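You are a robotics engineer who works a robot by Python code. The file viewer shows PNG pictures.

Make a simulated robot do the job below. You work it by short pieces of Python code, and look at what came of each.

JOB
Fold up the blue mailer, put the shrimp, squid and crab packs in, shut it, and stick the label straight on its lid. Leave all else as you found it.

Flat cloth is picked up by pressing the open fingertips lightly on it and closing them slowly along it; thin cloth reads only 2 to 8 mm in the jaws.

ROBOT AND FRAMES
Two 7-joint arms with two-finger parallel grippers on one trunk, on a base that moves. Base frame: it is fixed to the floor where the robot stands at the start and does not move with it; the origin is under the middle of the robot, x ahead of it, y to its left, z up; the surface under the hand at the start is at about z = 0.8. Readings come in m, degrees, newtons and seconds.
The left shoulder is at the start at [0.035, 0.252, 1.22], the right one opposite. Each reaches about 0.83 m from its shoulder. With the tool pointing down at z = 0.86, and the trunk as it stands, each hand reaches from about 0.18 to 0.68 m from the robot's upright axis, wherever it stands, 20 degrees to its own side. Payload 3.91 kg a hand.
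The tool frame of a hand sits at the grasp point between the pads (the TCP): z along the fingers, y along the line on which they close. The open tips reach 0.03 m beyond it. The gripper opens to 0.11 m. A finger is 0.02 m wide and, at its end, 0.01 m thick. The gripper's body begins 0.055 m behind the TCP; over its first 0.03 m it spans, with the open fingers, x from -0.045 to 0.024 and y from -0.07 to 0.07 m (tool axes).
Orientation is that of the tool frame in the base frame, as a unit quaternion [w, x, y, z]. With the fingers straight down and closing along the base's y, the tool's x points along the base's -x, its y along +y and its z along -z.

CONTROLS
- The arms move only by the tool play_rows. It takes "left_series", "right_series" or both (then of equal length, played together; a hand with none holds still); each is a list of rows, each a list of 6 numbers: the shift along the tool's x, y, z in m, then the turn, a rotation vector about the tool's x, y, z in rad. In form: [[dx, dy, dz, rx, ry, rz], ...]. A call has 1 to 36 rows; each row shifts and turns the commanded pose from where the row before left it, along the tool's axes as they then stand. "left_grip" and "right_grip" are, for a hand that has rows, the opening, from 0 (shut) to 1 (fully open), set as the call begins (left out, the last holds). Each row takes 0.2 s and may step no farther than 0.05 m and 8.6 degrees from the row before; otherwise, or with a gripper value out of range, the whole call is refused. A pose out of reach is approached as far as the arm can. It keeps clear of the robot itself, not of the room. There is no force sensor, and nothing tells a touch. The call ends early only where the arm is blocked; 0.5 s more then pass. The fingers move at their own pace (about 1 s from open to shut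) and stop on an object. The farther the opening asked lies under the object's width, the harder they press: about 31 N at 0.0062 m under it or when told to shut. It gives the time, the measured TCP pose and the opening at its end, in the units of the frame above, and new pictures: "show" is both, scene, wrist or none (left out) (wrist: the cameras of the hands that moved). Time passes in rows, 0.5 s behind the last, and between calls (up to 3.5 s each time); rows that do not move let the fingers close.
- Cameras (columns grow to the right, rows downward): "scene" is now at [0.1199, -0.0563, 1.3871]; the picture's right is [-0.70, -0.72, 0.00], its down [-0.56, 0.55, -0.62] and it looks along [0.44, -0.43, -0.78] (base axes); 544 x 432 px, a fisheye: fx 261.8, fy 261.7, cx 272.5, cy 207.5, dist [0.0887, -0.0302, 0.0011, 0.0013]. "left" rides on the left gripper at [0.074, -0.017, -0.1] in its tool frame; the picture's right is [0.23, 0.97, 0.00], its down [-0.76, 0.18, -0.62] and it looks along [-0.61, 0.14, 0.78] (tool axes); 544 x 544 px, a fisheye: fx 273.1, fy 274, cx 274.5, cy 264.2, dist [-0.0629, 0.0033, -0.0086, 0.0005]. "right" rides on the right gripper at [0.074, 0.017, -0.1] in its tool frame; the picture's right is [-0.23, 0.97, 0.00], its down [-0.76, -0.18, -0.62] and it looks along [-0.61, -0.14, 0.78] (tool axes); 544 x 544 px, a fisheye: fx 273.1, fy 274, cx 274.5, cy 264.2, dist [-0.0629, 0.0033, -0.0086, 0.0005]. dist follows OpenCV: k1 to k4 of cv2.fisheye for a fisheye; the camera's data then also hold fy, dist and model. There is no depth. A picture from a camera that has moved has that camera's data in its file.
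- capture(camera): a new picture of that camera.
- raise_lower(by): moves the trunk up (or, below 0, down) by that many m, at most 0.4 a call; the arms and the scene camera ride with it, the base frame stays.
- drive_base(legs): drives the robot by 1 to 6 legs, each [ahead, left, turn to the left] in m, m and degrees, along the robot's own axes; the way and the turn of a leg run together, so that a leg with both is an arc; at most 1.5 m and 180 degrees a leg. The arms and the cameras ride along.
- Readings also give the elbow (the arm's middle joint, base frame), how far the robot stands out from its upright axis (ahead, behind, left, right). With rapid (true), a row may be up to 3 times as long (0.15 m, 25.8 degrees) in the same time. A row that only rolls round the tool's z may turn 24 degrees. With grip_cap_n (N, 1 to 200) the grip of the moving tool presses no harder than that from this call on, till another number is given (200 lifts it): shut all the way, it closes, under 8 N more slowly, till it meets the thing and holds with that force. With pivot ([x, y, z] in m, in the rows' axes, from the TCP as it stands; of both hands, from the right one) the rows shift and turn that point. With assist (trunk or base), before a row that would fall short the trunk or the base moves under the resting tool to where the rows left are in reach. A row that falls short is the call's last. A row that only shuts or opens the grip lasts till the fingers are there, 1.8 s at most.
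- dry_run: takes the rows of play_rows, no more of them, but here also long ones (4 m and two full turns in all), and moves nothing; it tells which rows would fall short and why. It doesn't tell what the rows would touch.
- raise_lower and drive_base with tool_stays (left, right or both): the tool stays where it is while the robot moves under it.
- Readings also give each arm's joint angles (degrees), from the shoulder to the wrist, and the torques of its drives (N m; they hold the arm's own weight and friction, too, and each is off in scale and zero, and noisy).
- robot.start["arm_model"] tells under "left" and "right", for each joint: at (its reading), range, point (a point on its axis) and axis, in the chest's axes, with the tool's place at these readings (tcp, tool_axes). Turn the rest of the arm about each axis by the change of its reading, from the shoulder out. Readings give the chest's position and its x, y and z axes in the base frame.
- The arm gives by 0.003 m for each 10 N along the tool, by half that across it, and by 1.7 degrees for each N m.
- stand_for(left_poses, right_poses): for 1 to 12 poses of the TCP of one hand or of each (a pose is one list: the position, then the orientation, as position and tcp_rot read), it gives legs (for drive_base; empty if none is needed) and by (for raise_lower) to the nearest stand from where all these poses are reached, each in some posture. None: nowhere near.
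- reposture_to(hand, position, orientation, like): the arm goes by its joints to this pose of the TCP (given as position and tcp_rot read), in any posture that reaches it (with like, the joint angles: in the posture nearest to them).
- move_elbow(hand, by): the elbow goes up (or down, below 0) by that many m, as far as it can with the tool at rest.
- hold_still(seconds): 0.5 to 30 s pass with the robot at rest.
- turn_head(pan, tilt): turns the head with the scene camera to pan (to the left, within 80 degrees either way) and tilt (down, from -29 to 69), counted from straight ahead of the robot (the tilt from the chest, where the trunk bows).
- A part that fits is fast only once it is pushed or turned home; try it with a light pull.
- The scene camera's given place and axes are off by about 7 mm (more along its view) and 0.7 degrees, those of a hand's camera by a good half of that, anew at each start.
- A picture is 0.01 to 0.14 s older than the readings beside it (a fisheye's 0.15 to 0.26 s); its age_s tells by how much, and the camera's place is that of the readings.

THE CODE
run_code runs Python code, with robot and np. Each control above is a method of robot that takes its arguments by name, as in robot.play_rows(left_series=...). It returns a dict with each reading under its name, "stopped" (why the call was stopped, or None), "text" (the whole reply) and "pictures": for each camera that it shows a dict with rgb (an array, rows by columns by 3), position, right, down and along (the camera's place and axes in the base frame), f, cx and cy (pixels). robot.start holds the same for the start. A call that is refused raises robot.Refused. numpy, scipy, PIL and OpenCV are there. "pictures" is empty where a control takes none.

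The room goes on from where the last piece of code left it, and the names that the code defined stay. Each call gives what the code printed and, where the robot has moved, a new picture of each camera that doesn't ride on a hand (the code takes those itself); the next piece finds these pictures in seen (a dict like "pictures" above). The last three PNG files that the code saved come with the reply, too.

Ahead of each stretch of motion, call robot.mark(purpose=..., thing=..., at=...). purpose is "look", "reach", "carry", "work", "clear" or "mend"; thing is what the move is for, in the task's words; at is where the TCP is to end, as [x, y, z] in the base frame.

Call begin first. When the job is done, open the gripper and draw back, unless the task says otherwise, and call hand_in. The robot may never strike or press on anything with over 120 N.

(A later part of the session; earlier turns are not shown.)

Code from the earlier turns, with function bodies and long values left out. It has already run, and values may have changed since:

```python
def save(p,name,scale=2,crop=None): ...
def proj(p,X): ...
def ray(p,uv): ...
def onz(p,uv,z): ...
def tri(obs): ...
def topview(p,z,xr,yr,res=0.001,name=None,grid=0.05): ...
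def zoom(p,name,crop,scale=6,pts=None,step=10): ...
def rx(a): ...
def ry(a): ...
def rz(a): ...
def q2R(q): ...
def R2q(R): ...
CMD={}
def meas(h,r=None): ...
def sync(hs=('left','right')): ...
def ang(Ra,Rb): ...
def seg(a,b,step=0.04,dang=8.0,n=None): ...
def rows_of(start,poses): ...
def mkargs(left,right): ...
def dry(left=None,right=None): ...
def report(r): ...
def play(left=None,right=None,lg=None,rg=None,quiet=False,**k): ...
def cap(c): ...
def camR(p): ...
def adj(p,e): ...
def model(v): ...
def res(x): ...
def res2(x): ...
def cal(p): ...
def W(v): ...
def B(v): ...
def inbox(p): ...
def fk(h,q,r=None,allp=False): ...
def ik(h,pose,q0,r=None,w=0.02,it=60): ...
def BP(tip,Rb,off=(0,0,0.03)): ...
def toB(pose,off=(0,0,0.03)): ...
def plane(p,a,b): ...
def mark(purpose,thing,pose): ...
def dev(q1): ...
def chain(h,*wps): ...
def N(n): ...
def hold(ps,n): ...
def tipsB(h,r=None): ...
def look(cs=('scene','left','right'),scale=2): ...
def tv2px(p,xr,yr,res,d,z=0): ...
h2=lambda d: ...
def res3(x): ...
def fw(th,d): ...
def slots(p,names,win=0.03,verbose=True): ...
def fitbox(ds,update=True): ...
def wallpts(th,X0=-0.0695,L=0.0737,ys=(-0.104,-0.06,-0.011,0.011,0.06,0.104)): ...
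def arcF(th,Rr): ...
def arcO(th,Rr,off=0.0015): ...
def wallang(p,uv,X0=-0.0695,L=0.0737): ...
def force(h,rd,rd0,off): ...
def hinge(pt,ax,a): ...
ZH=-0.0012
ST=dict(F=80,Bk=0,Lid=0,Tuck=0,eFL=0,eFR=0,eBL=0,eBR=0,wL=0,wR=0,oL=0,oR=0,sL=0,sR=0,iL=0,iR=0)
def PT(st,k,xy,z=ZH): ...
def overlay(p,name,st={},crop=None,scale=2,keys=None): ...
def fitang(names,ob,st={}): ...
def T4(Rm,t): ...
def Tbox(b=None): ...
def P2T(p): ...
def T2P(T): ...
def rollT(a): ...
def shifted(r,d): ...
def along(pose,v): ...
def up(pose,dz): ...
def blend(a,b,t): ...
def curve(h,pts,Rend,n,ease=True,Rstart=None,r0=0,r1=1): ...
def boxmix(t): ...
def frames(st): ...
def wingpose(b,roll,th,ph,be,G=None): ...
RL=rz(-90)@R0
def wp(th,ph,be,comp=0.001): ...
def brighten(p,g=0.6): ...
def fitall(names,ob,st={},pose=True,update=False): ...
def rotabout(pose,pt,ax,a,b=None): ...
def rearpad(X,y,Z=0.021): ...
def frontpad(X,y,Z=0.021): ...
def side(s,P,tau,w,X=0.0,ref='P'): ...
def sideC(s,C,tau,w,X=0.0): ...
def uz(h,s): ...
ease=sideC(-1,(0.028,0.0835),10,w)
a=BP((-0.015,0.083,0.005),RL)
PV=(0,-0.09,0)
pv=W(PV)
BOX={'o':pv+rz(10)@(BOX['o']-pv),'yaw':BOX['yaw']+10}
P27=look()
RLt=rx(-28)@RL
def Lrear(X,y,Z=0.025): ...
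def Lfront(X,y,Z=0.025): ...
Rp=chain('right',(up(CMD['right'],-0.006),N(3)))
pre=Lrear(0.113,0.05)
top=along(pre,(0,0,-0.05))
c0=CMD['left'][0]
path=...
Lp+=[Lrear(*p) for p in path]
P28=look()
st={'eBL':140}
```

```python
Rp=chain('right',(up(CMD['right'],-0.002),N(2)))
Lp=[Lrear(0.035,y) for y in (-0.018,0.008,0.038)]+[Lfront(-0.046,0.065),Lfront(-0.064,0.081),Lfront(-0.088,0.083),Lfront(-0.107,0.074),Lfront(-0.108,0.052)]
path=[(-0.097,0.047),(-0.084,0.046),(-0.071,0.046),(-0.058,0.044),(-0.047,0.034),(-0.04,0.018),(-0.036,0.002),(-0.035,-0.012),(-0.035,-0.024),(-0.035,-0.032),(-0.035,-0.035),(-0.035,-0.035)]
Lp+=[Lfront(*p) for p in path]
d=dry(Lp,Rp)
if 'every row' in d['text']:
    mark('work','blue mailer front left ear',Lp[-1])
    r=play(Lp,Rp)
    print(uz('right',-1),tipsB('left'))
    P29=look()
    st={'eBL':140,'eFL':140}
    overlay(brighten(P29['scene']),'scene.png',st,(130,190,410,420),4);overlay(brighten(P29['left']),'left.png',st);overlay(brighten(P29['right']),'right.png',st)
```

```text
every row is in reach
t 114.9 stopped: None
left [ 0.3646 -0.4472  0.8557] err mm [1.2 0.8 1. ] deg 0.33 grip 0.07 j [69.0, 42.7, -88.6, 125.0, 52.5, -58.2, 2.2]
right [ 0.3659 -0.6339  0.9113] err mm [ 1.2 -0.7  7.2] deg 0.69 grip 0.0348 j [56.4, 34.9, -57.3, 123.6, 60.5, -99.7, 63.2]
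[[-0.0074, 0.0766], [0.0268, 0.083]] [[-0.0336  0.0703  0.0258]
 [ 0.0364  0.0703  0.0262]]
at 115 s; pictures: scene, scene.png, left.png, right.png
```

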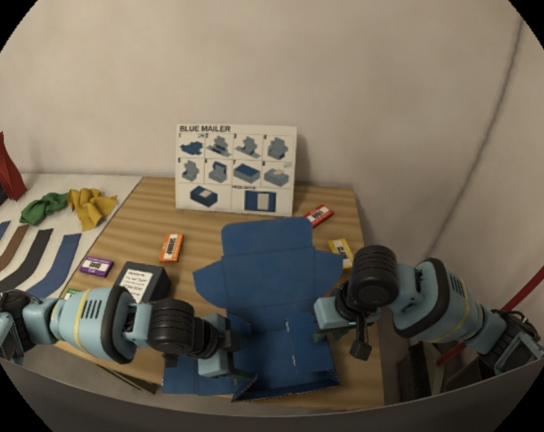

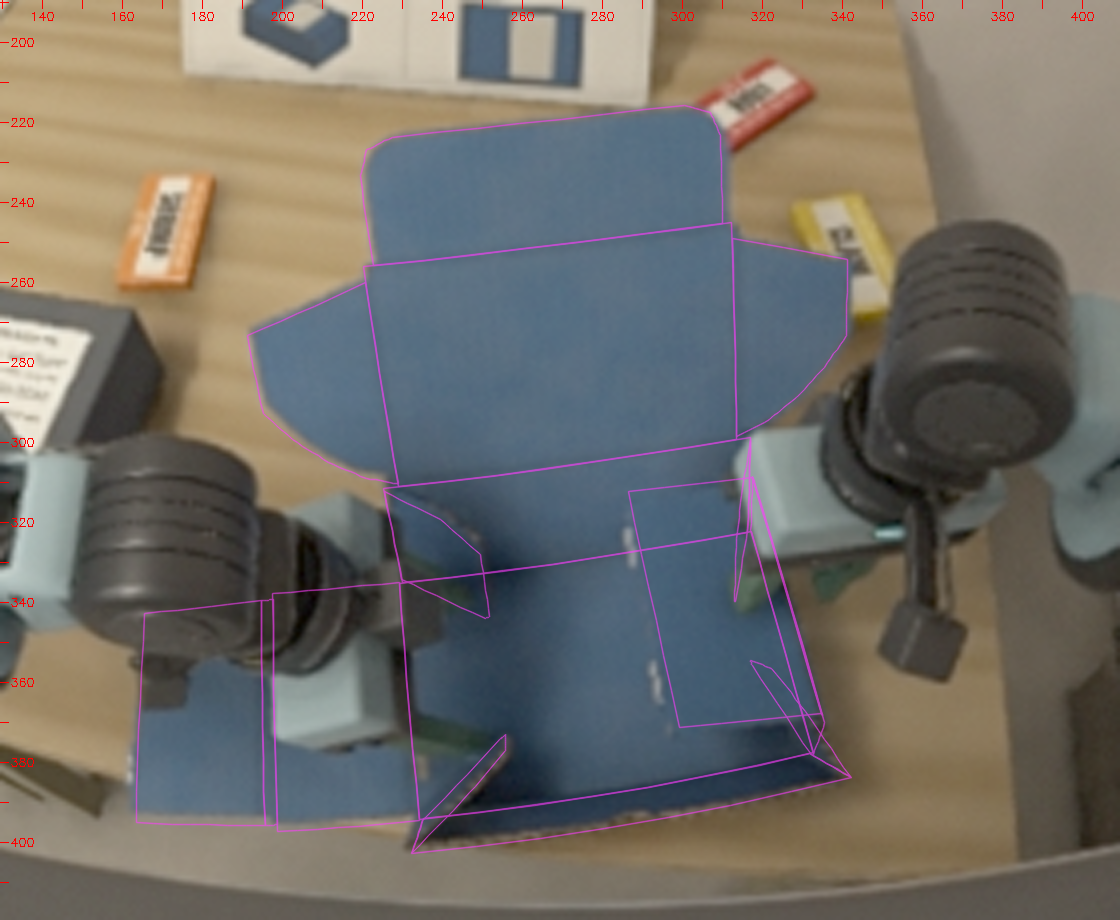

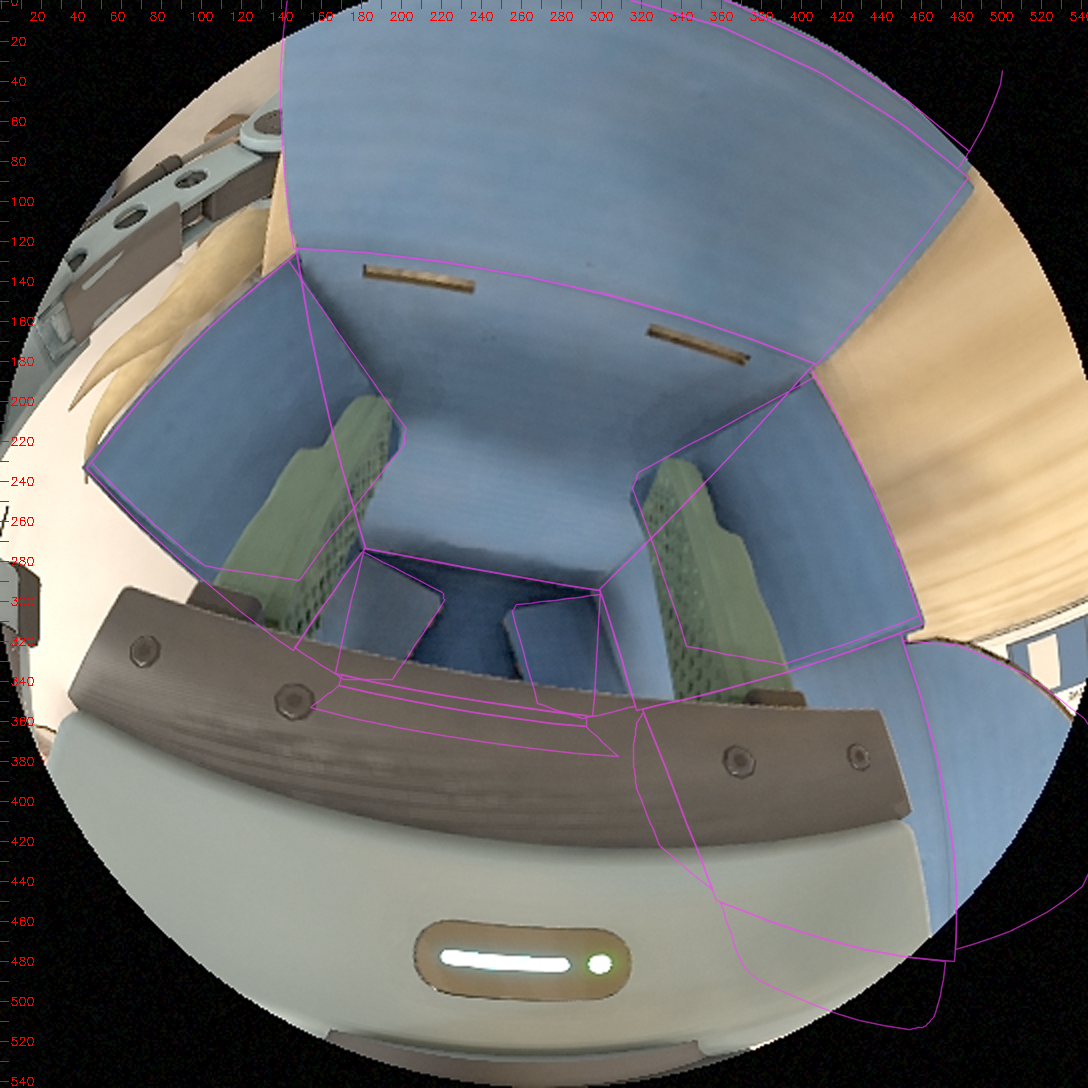

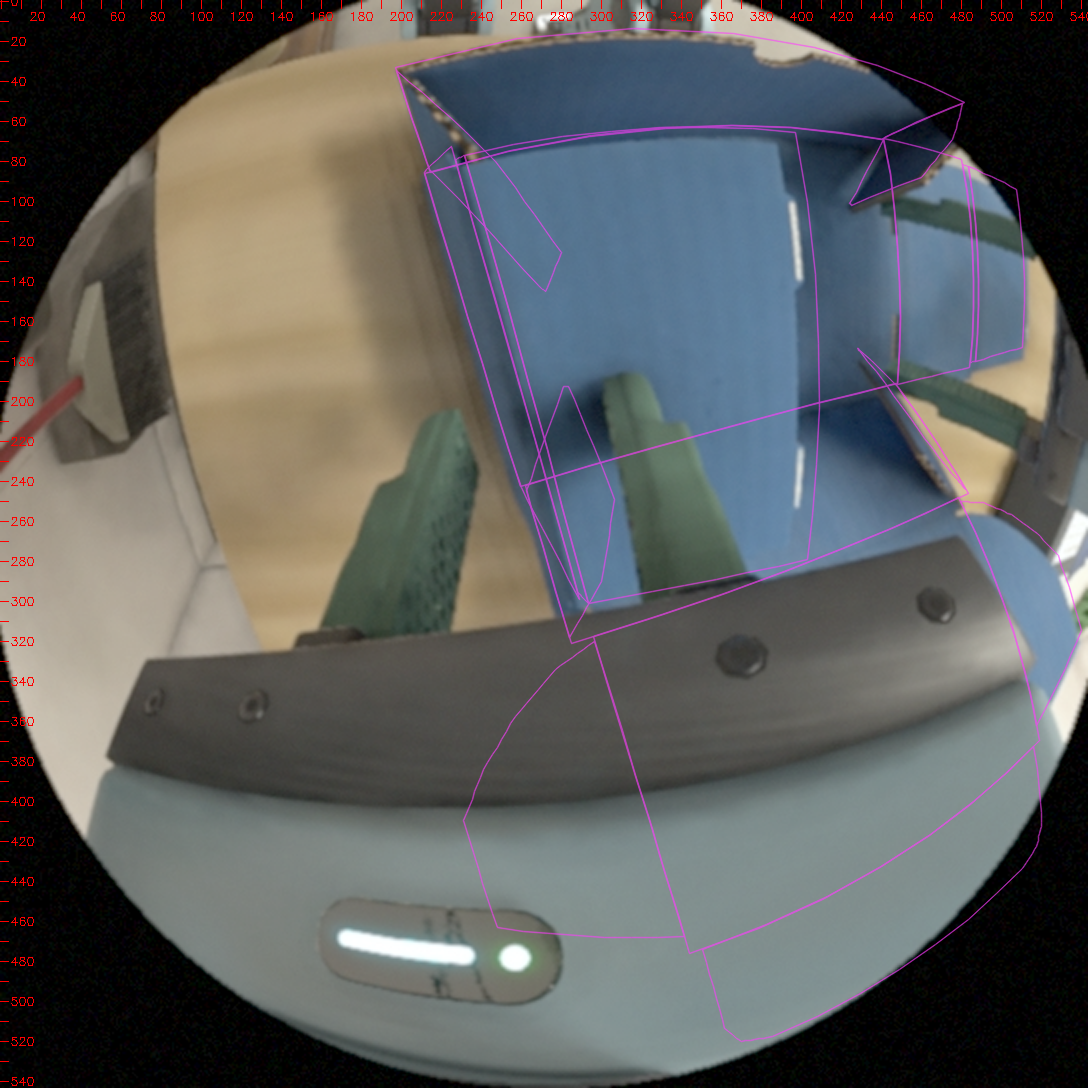

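```python
RL45=rx(-45)@RL
QL=(-0.007,0.04,0.03)
def scoop(u,z,X=-0.058,Rb=RL45): return BP((X,0.1065-u,z+ZH),Rb,QL)
a=Lrear(0.035,0.036)
Lp=[Lrear(0.035,-0.018),Lrear(0.035,0.008),a]
pre=scoop(-0.171,0.012)
sv=CMD['left'];CMD['left']=a
Lp+=curve('left',[a[0]+rz(BOX['yaw'])@[-0.01,0.07,0.01],pre[0]+[0,0,0.025],pre[0]],pre[1],6,ease=False);CMD['left']=sv
Lp+=[scoop(*p) for p in ((-0.169,-0.008),(-0.16,-0.021),(-0.146,-0.024))]
for p_ in Lp: print((toB(p_,QL)[0]*1000).round(),(toB(p_,(0.01,0.04,0.03))[0]*1000).round(),(toB(p_,(0.024,0.07,-0.055))[0]*1000).round(),(toB(p_,(0.095,0.0,-0.09))[0]*1000).round())
Qs=[(-0.144,-0.008,-0.058),(-0.143,0.012,-0.057),(-0.138,0.034,-0.054),(-0.127,0.056,-0.05),(-0.11,0.077,-0.046),(-0.088,0.092,-0.042),(-0.062,0.098,-0.04),(-0.035,0.098,-0.04),(-0.012,0.096,-0.04),(0.006,0.094,-0.04),(0.018,0.092,-0.04),(0.022,0.091,-0.04)]
Lp2=[scoop(*p) for p in Qs]
d=dry(Lp+Lp2,None)
```

```text
[40. 80. 28.] [40. 95. 20.] [ 70. 148.  89.] [ -0. 227.  86.]
[ 40. 106.  28.] [ 40. 121.  20.] [ 70. 174.  89.] [ -0. 253.  86.]
[ 40. 134.  28.] [ 40. 149.  20.] [ 70. 202.  89.] [ -0. 281.  86.]
[ 29. 169.  33.] [ 29. 183.  24.] [ 59. 239.  90.] [-11. 318.  83.]
[ 10. 202.  34.] [ 10. 216.  25.] [ 40. 275.  88.] [-30. 353.  77.]
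[-13. 232.  32.] [-13. 246.  22.] [ 17. 307.  82.] [-53. 385.  68.]
[-35. 256.  28.] [-35. 269.  17.] [ -5. 334.  74.] [-75. 411.  56.]
[-51. 272.  21.] [-51. 285.   9.] [-21. 352.  63.] [-91. 428.  41.]
[-58. 278.  11.] [-58. 290.  -1.] [-28. 360.  49.] [-98. 434.  24.]
[-58. 276.  -9.] [-58. 288. -21.] [-28. 358.  29.] [-98. 432.   4.]
[-58. 267. -22.] [-58. 279. -34.] [-28. 349.  16.] [-98. 423.  -9.]
[-58. 253. -25.] [-58. 265. -37.] [-28. 335.  13.] [-98. 409. -12.]
left hand would fall short: row 18, 19, 20 (row 18: joint 4 at its end (1 is at the shoulder); short by 0.01 m and 0.0 degrees; another posture of the arm reaches the last pose; with assist the robot looks for a place from which the rows are in reach)
at 115 s; pictures: scene
```

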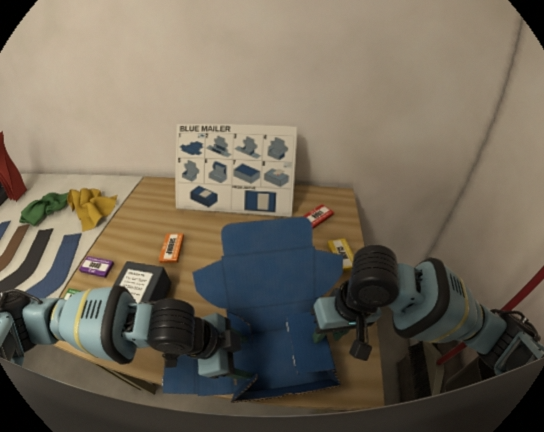

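```python
QL=(-0.007,0.0,0.03)
def scoop(u,z,X=-0.06,t=45): return BP((X,0.1065-u,z+ZH),rx(-t)@RL,QL)
a=Lrear(0.035,0.036)
Lp1=[Lrear(0.035,-0.018),Lrear(0.035,0.008),a]
pre=scoop(-0.171,0.012)
sv=CMD['left'];CMD['left']=a
Lp=curve('left',[a[0]+rz(BOX['yaw'])@[-0.01,0.07,0.01],pre[0]+[0,0,0.025],pre[0]],pre[1],6,ease=False);CMD['left']=sv
Lp+=[scoop(*p) for p in ((-0.169,-0.008),(-0.16,-0.021),(-0.146,-0.024))]
Qs=[(-0.144,-0.008,-0.06),(-0.143,0.012,-0.058),(-0.138,0.034,-0.05),(-0.127,0.056,-0.04),(-0.11,0.077,-0.028),(-0.088,0.092,-0.016),(-0.062,0.098,-0.007),(-0.035,0.098,-0.002),(-0.012,0.096,0),(0.006,0.094,0),(0.018,0.092,0),(0.022,0.091,0)]
Lp2=[scoop(*p) for p in Qs]
d=dry(Lp1+Lp+Lp2,None)
```

```text
every row is in reach
at 115 s; pictures: scene
```

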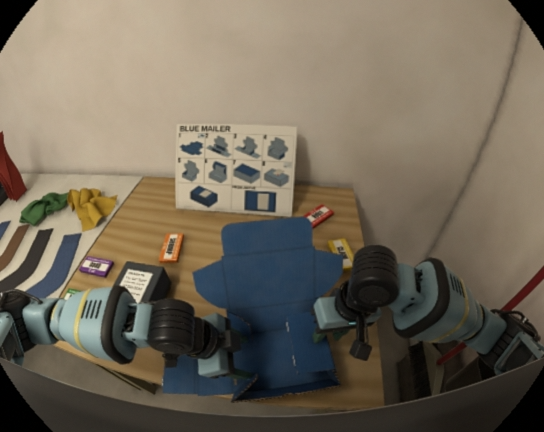

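```python
mark('reach','blue mailer left side wall',Lp[-1])
r=play(Lp1+Lp,None,lg=0.03)
print(uz('right',-1),tipsB('left'))
P30=look()
ST.update(eBL=70,eFL=70,iR=66)
overlay(brighten(P30['scene']),'scene.png',{},(110,190,390,420),4);overlay(brighten(P30['left']),'left.png');overlay(brighten(P30['right']),'right.png')
```

```text
t 117.7 stopped: None
left [ 0.3027 -0.2543  0.7952] err mm [ 0.7 -1.   0.9] deg 0.33 grip 0.003 j [58.1, 78.0, -101.9, 121.6, 103.2, -13.9, -74.3]
right [ 0.3659 -0.6343  0.9111] err mm [ 1.2 -1.1  7. ] deg 0.58 grip 0.0342 j [56.3, 34.9, -57.4, 123.5, 60.4, -99.7, 63.2]
[[-0.0076, 0.0765], [0.026, 0.0827]] [[-0.0607  0.2566 -0.0293]
 [-0.0577  0.2566 -0.0293]]
at 118 s; pictures: scene, scene.png, left.png, right.png
```

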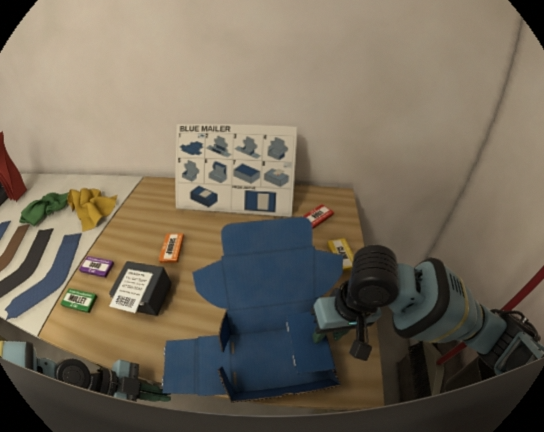

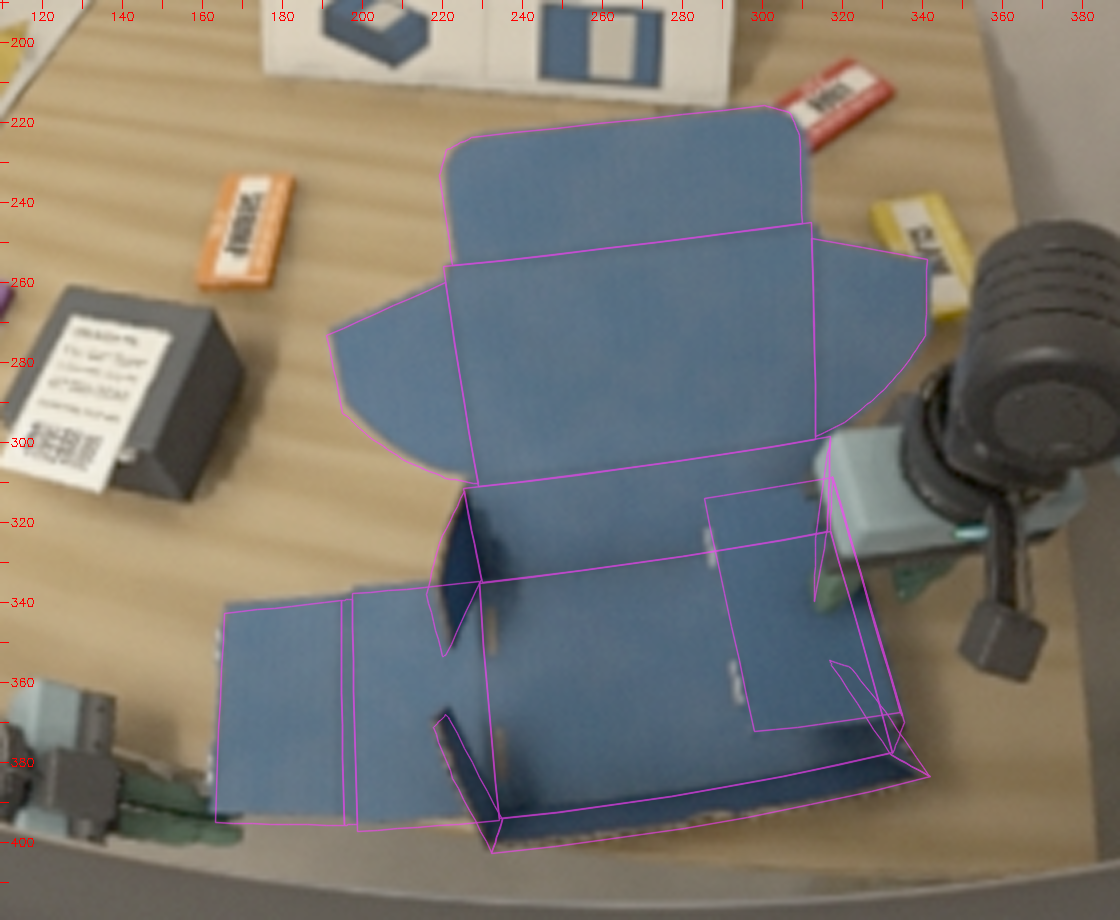

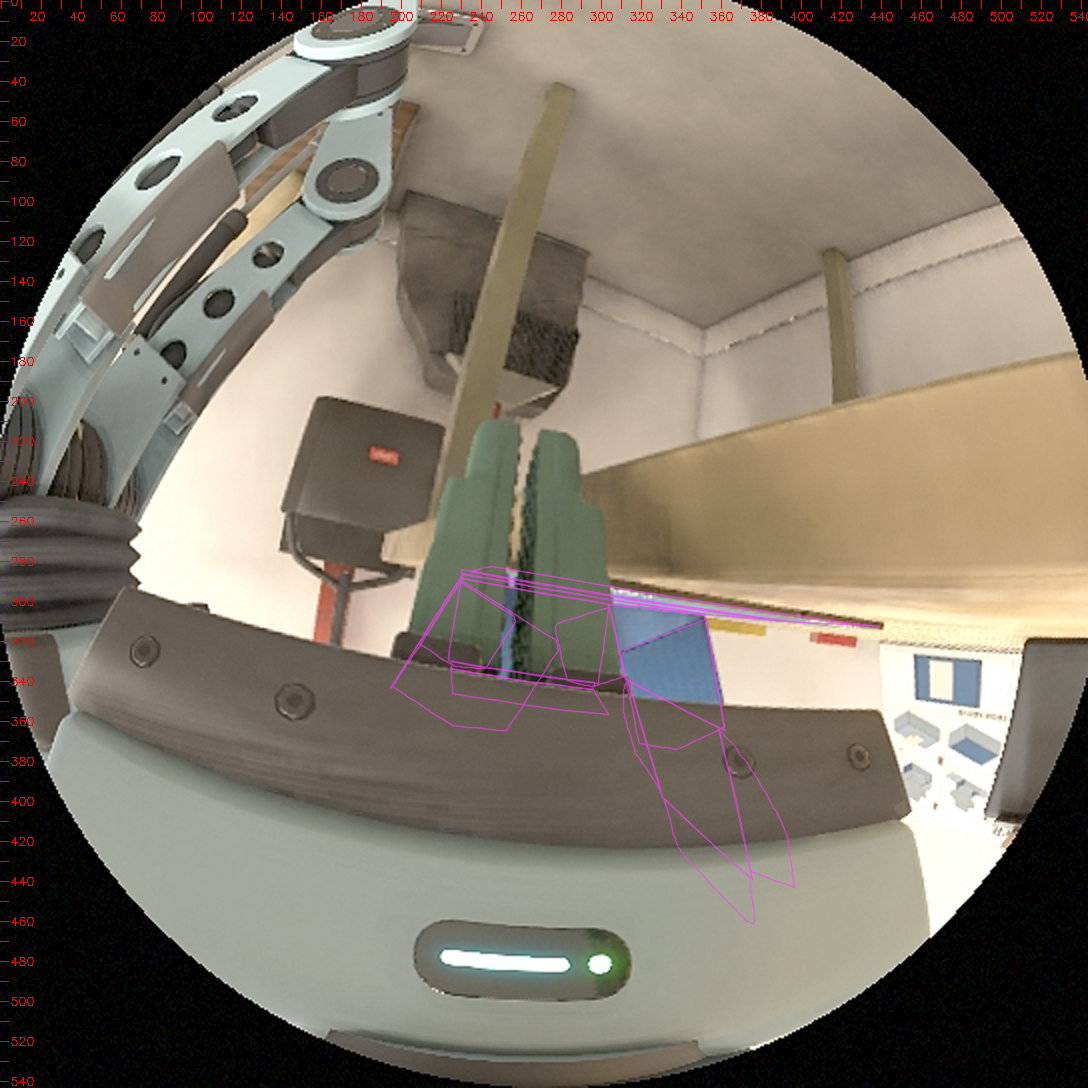

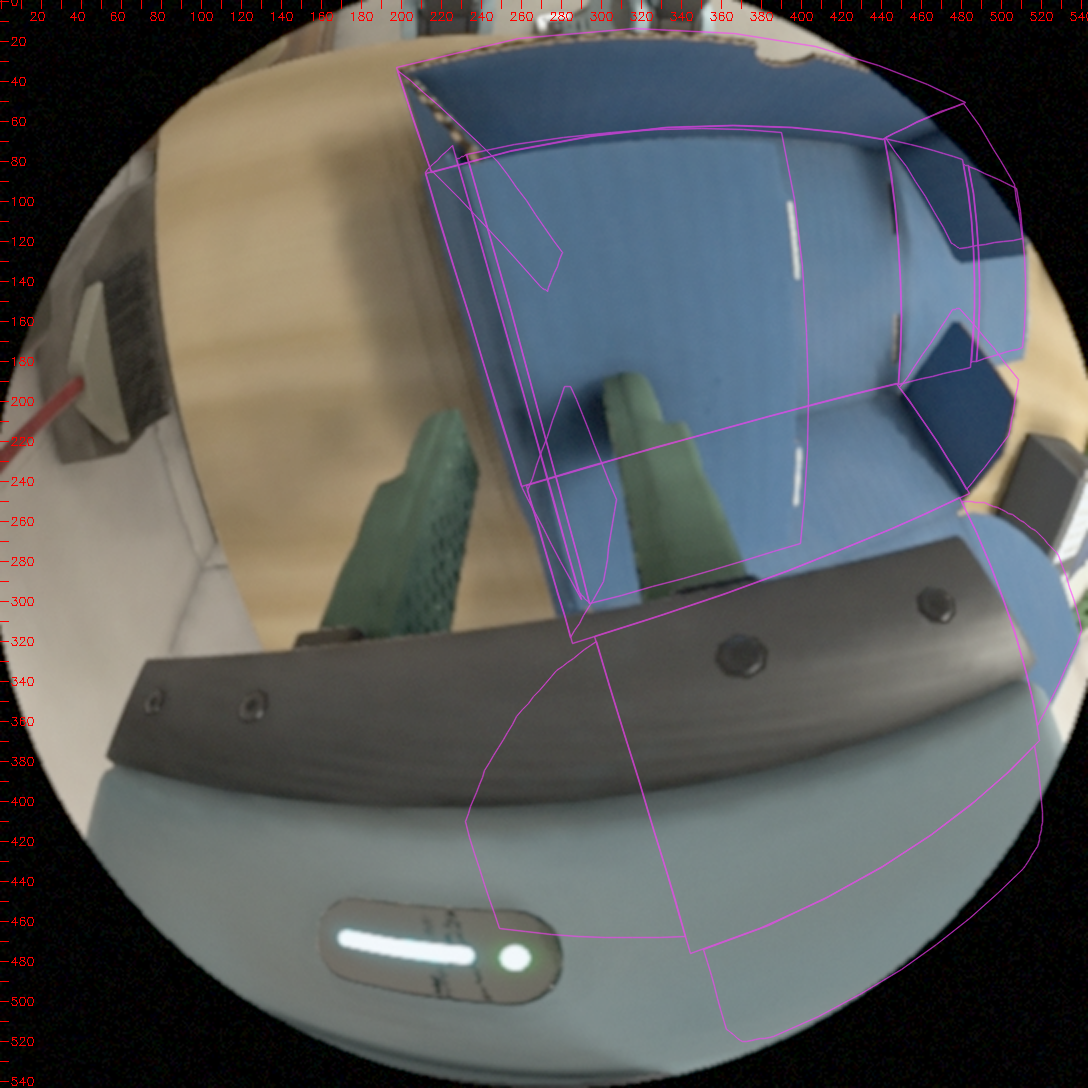

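```python
pv=W((0,-0.09,0));BOX={'o':pv+rz(-0.45)@(BOX['o']-pv),'yaw':BOX['yaw']-0.45}
Qs=[(-0.144,-0.008,-0.0615),(-0.143,0.012,-0.058),(-0.138,0.034,-0.05),(-0.127,0.056,-0.04),(-0.11,0.077,-0.028),(-0.088,0.092,-0.016),(-0.062,0.098,-0.007),(-0.035,0.098,-0.002),(-0.012,0.096,0),(0.006,0.094,0),(0.018,0.092,0),(0.022,0.091,0)]
Lp2=[scoop(*p) for p in Qs]
mark('work','blue mailer left side wall',Lp2[-1])
r=play(Lp2,None)
print(uz('right',-1),tipsB('left'))
P31=look()
st=dict(oL=98,sL=15,iL=15,eBL=112,eFL=112)
overlay(brighten(P31['scene']),'scene.png',st,(130,190,410,420),4);overlay(brighten(P31['left']),'left.png',st);overlay(brighten(P31['right']),'right.png',st)
```

```text
t 120.4 stopped: None
left [ 0.3644 -0.4196  0.9106] err mm [-0.4  1.3  1.3] deg 0.48 grip 0.0031 j [72.0, 57.2, -89.8, 131.5, 62.8, -37.0, -8.1]
right [ 0.3668 -0.6345  0.9093] err mm [ 2.1 -1.3  5.2] deg 0.61 grip 0.0344 j [56.2, 34.9, -57.5, 123.3, 60.2, -99.6, 63.2]
[[-0.0079, 0.0747], [0.0259, 0.0809]] [[-0.0019  0.0909  0.086 ]
 [ 0.0012  0.0909  0.086 ]]
at 121 s; pictures: scene, scene.png, left.png, right.png
```

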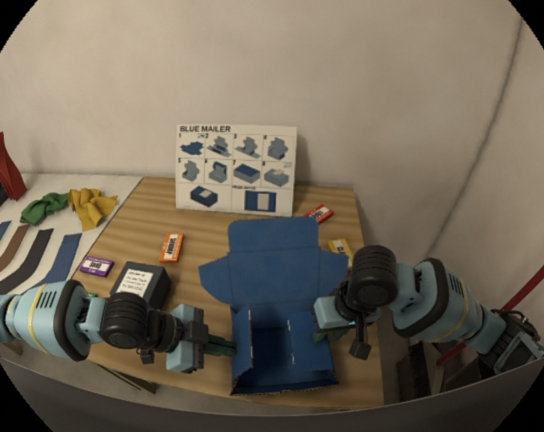

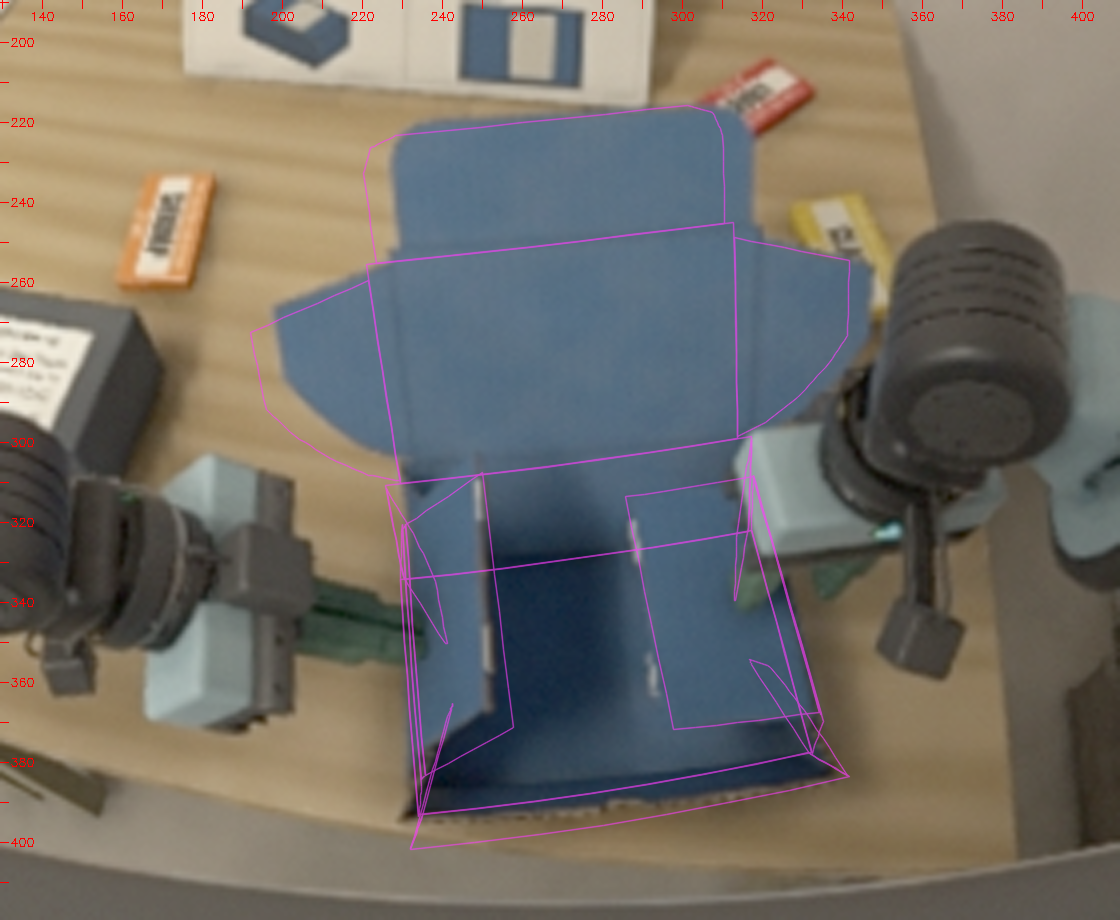

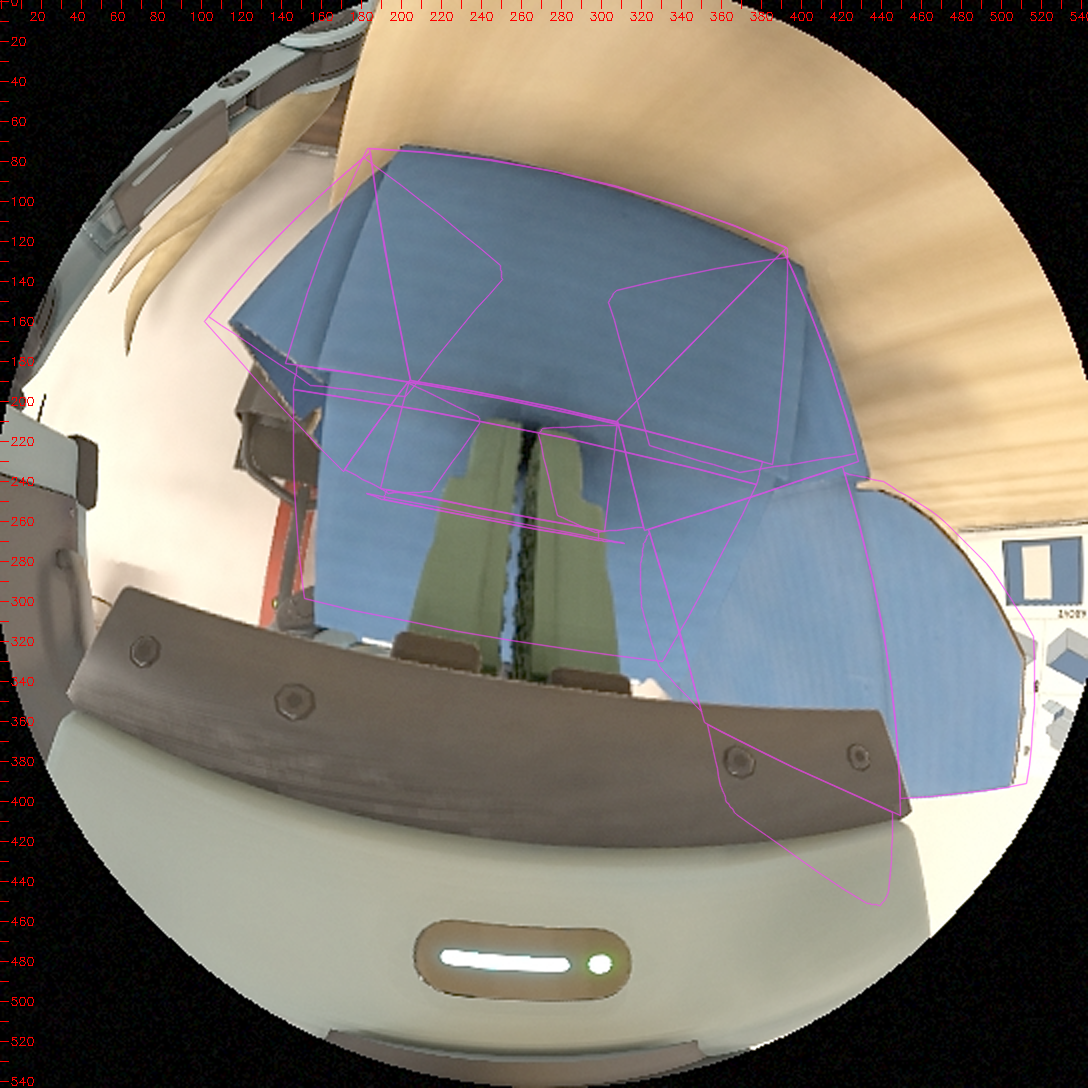

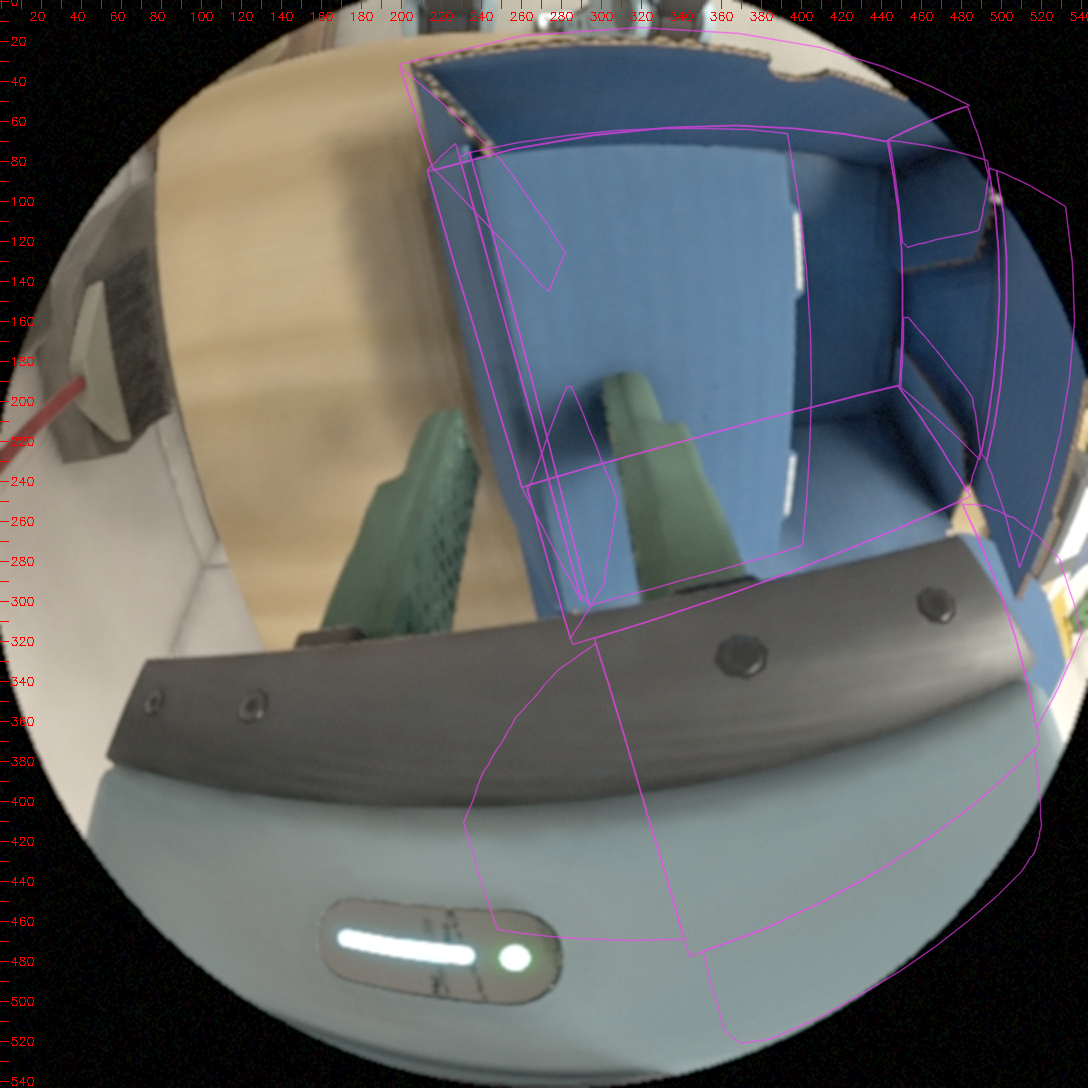

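```python
s_,l_,r_=P31['scene'],P31['left'],P31['right']
ST.update(oL=98,sL=15,iL=15,eBL=112,eFL=112)
ob=[(l_,'base',(-.0702,.1075),(200,72.5)),(l_,'base',(.0702,.1075),(400,133)),(l_,'F',(-.1432,.1045),(116,160)),(l_,'Bk',(.144,.1045),(433,238)),(l_,'oL',(-.0702,.1824),(158,185)),(l_,'iL',(-.0628,.2614),(157,313)),
(s_,'Lid',(.279,.096),(226.5,251.5)),(s_,'wL',(.247,.1617),(198,266.5)),(s_,'F',(-.1432,.1045),(230,394.3)),(s_,'F',(-.1432,-.1045),(339.5,385)),(s_,'iL',(-.0628,.2614),(252,366.5)),
(r_,'F',(-.1432,-.1045),(206,32)),(r_,'base',(-.0702,-.1075),(216,84)),(r_,'oR',(-.0702,-.1824),(232,73)),(r_,'iR',(-.0628,-.2614),(392,76)),(r_,'iR',(-.036,-.2644),(398,123)),(r_,'iR',(.036,-.2644),(394,241)),(s_,'iR',(-.036,-.2644),(293,358)),(s_,'iR',(.036,-.2644),(288,324.5))]
fitall(['F','Bk','Lid','oL','iL','oR','iR'],ob,update=True)
overlay(brighten(s_),'scene.png',{},(130,190,410,420),4);overlay(brighten(l_),'left.png');overlay(brighten(r_),'right.png')
print(BOX,uz('right',-1),tipsB('right'),tipsB('left'))
```

```text
dx,dy mm, yaw [ 5.6 -2.4 -3.2] {'F': 67.8, 'Bk': 67.8, 'Lid': -5.2, 'oL': 99.7, 'iL': 3.2, 'oR': 96.8, 'iR': 71.3} res [ 0.1 -0.1  1.3  0.2  0.4 -0.3 -0.  -0.4  1.  -0.5  0.7 -0.4  0.  -0.4
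 -0.6  0.2  0.   1.1  0.6 -1.5 -0.4 -0.3  0.  -0.5 -0.8  0.  -0.5 -0.9
 -0.9 -0.7  0.6 -0.2  1.  -0.7 -0.1 -0.4  0.2 -0.1]
{'o': array([ 0.3703, -0.5339,  0.8032]), 'yaw': np.float64(-3.2354679328359928)} [[-0.0056, 0.0747], [0.0282, 0.0809]] [[ 0.0031 -0.1121  0.0735]
 [ 0.001  -0.0783  0.0797]] [[-0.0127  0.0927  0.086 ]
 [-0.0096  0.0929  0.086 ]]
at 121 s; pictures: scene.png, left.png, right.png
```

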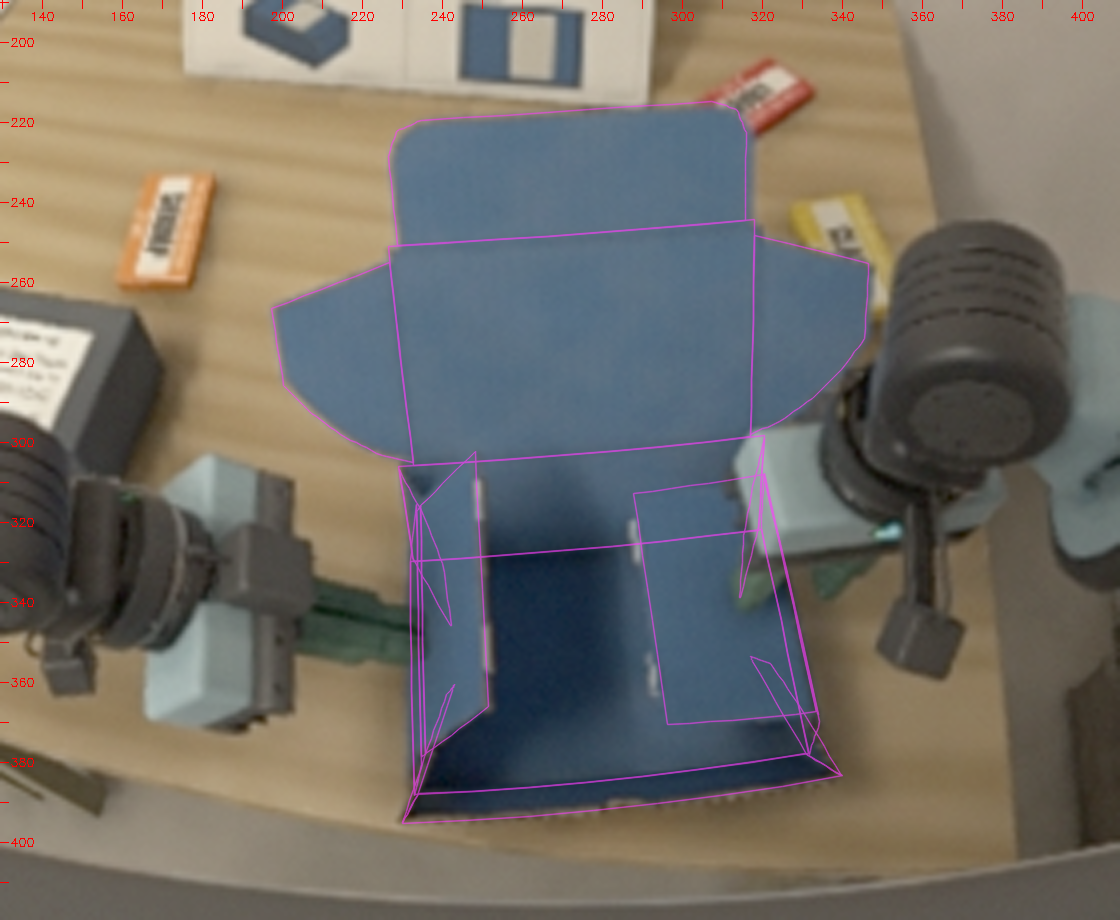

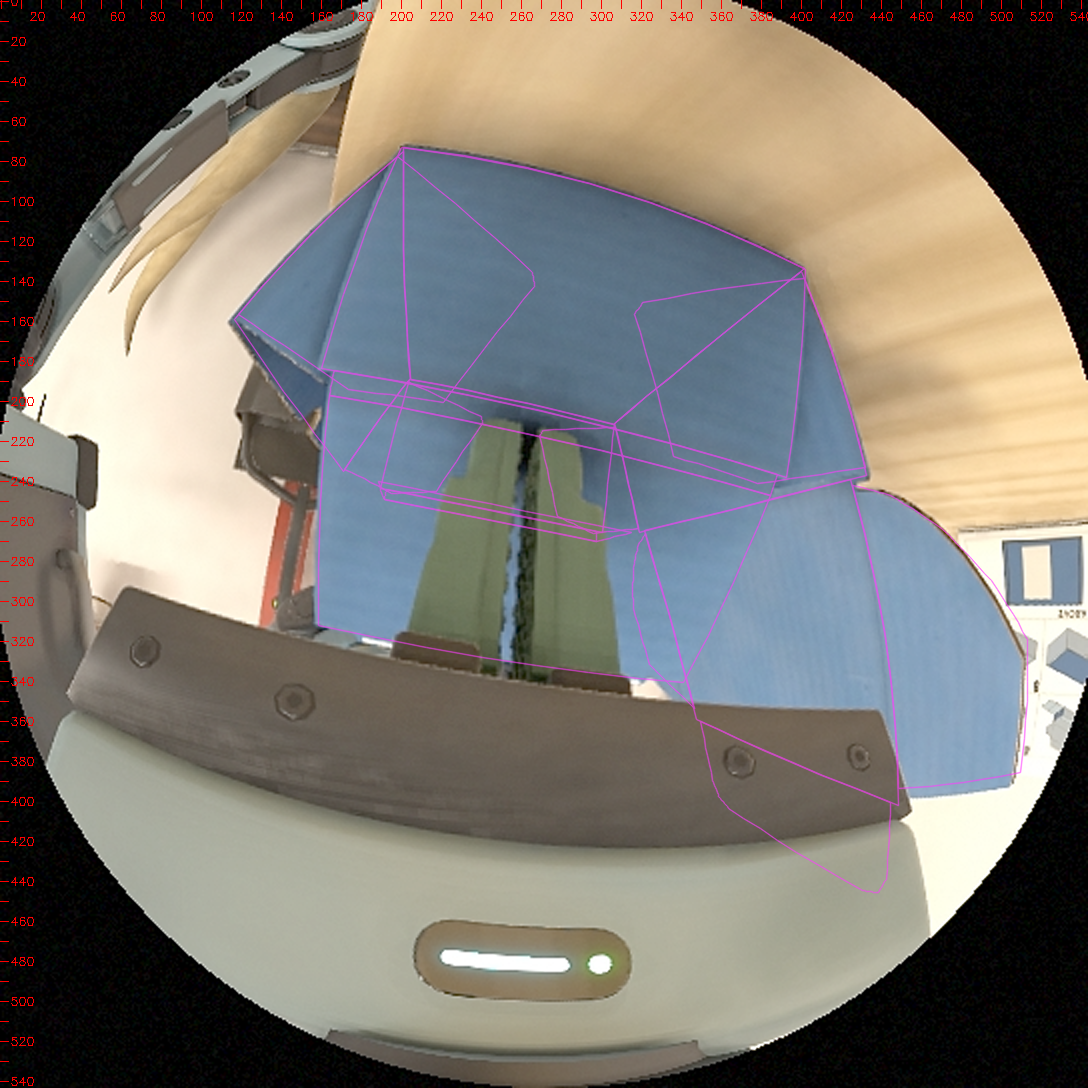

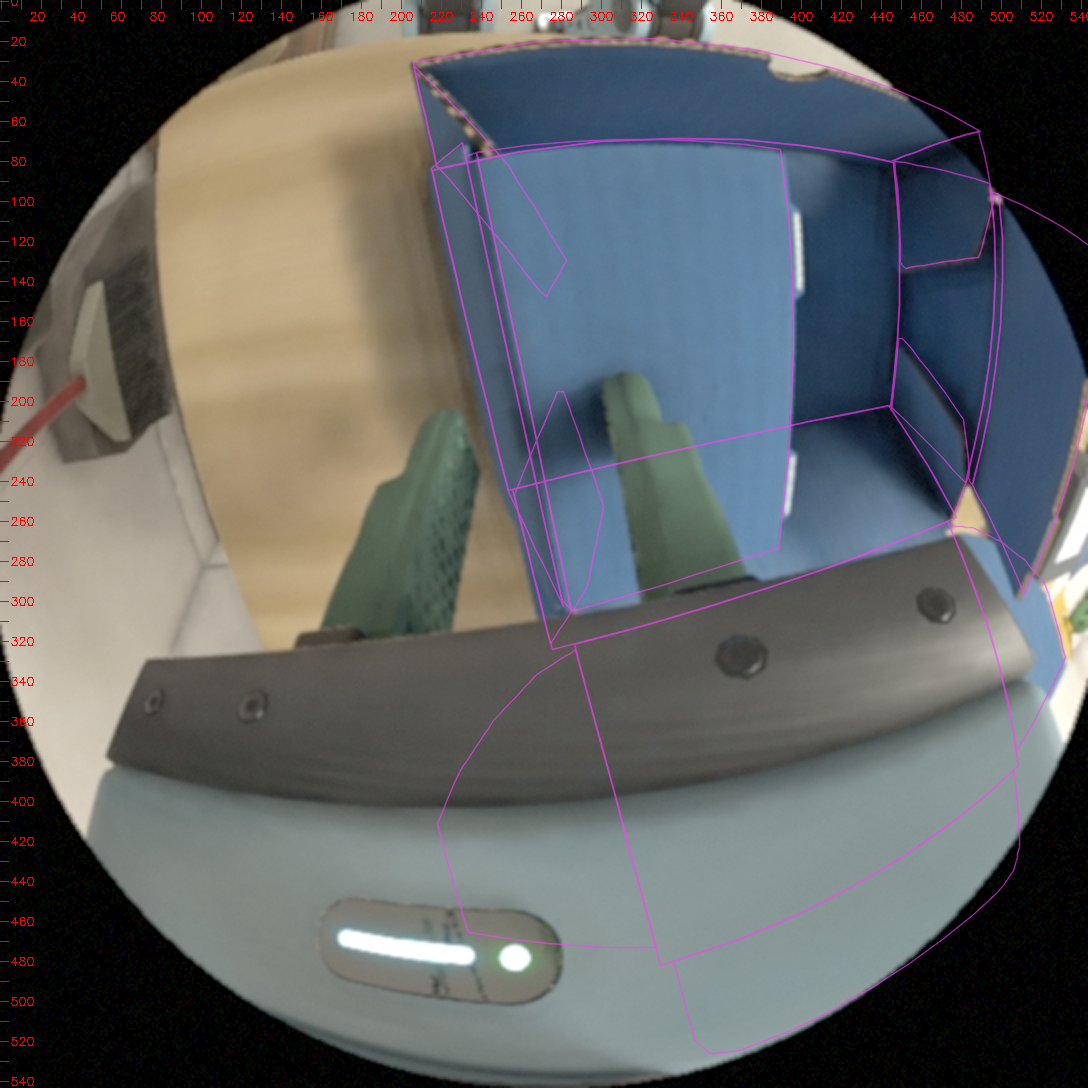

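```python
X0=-0.011
pts=[(0.0,0.096,X0,45),(-0.03,0.1,X0,45),(-0.06,0.103,X0,45),(-0.088,0.101,X0,45),(-0.112,0.094,X0,45),(-0.133,0.097,-0.008,42),(-0.14,0.118,-0.004,36),(-0.128,0.138,0,29)]
Lp=[scoop(*p) for p in pts]
d=dry(Lp,None)
tg=BP((0,0.118,0.092),RL)
sv=CMD['left'];CMD['left']=Lp[-1]
Lp2=curve('left',[Lp[-1][0]+rz(BOX['yaw'])@[0,-0.05,0.025],tg[0]+[0,0,0.035],tg[0]],tg[1],7,ease=False,r1=0.85);CMD['left']=sv
for p_ in Lp+Lp2: print((toB(p_,(0.01,0,0.03))[0]*1000).round(),(toB(p_,(0.095,0.0,-0.09))[0]*1000).round())
d=dry(Lp+Lp2,None)
```

```text
every row is in reach
[-11. 119.  83.] [-11. 263. 108.]
[-11. 149.  87.] [-11. 293. 112.]
[-11. 179.  90.] [-11. 323. 115.]
[-11. 207.  88.] [-11. 351. 113.]
[-11. 231.  81.] [-11. 375. 106.]
[ -8. 252.  84.] [ -8. 396. 117.]
[ -4. 260. 107.] [ -4. 400. 154.]
[ -0. 249. 129.] [ -0. 382. 192.]
[  0. 229. 136.] [  0. 355. 211.]
[ -0. 206. 138.] [ -0. 325. 223.]
[  0. 182. 135.] [ -0. 295. 230.]
[ -0. 161. 128.] [ -0. 265. 232.]
[ -0. 144. 118.] [ -0. 238. 231.]
[ -0. 133. 106.] [ -0. 218. 226.]
[ -0. 128.  92.] [ -0. 213. 212.]
every row is in reach
at 121 s; pictures: scene
```

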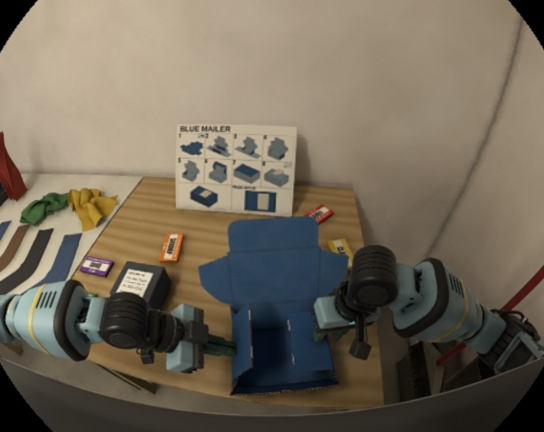

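```python
mark('clear','blue mailer left side wall',Lp[-1])
r=play(Lp,None,quiet=True)
mark('reach','blue mailer left ears',Lp2[-1])
r=play(Lp2,None,lg=1.0)
print(uz('right',-1),tipsB('left'))
P32=look()
ST.update(oL=43,sL=0,iL=0,eBL=70,eFL=70)
overlay(brighten(P32['scene']),'scene.png',{},(130,190,410,420),4);overlay(brighten(P32['left']),'left.png');overlay(brighten(P32['right']),'right.png')
```

```text
t 124.6 stopped: None
left [ 0.3773 -0.4163  0.9249] err mm [ 0.3 -0.2 -0.3] deg 0.32 grip 0.1093 j [91.6, 33.0, -95.8, 125.7, 71.9, -86.2, 9.0]
right [ 0.3668 -0.6345  0.9091] err mm [ 2.1 -1.3  5. ] deg 0.67 grip 0.0345 j [56.3, 34.9, -57.5, 123.3, 60.2, -99.6, 63.2]
[[-0.0056, 0.0744], [0.0283, 0.0807]] [[-0.0541  0.1178  0.0914]
 [ 0.0552  0.1178  0.092 ]]
at 125 s; pictures: scene, scene.png, left.png, right.png
```

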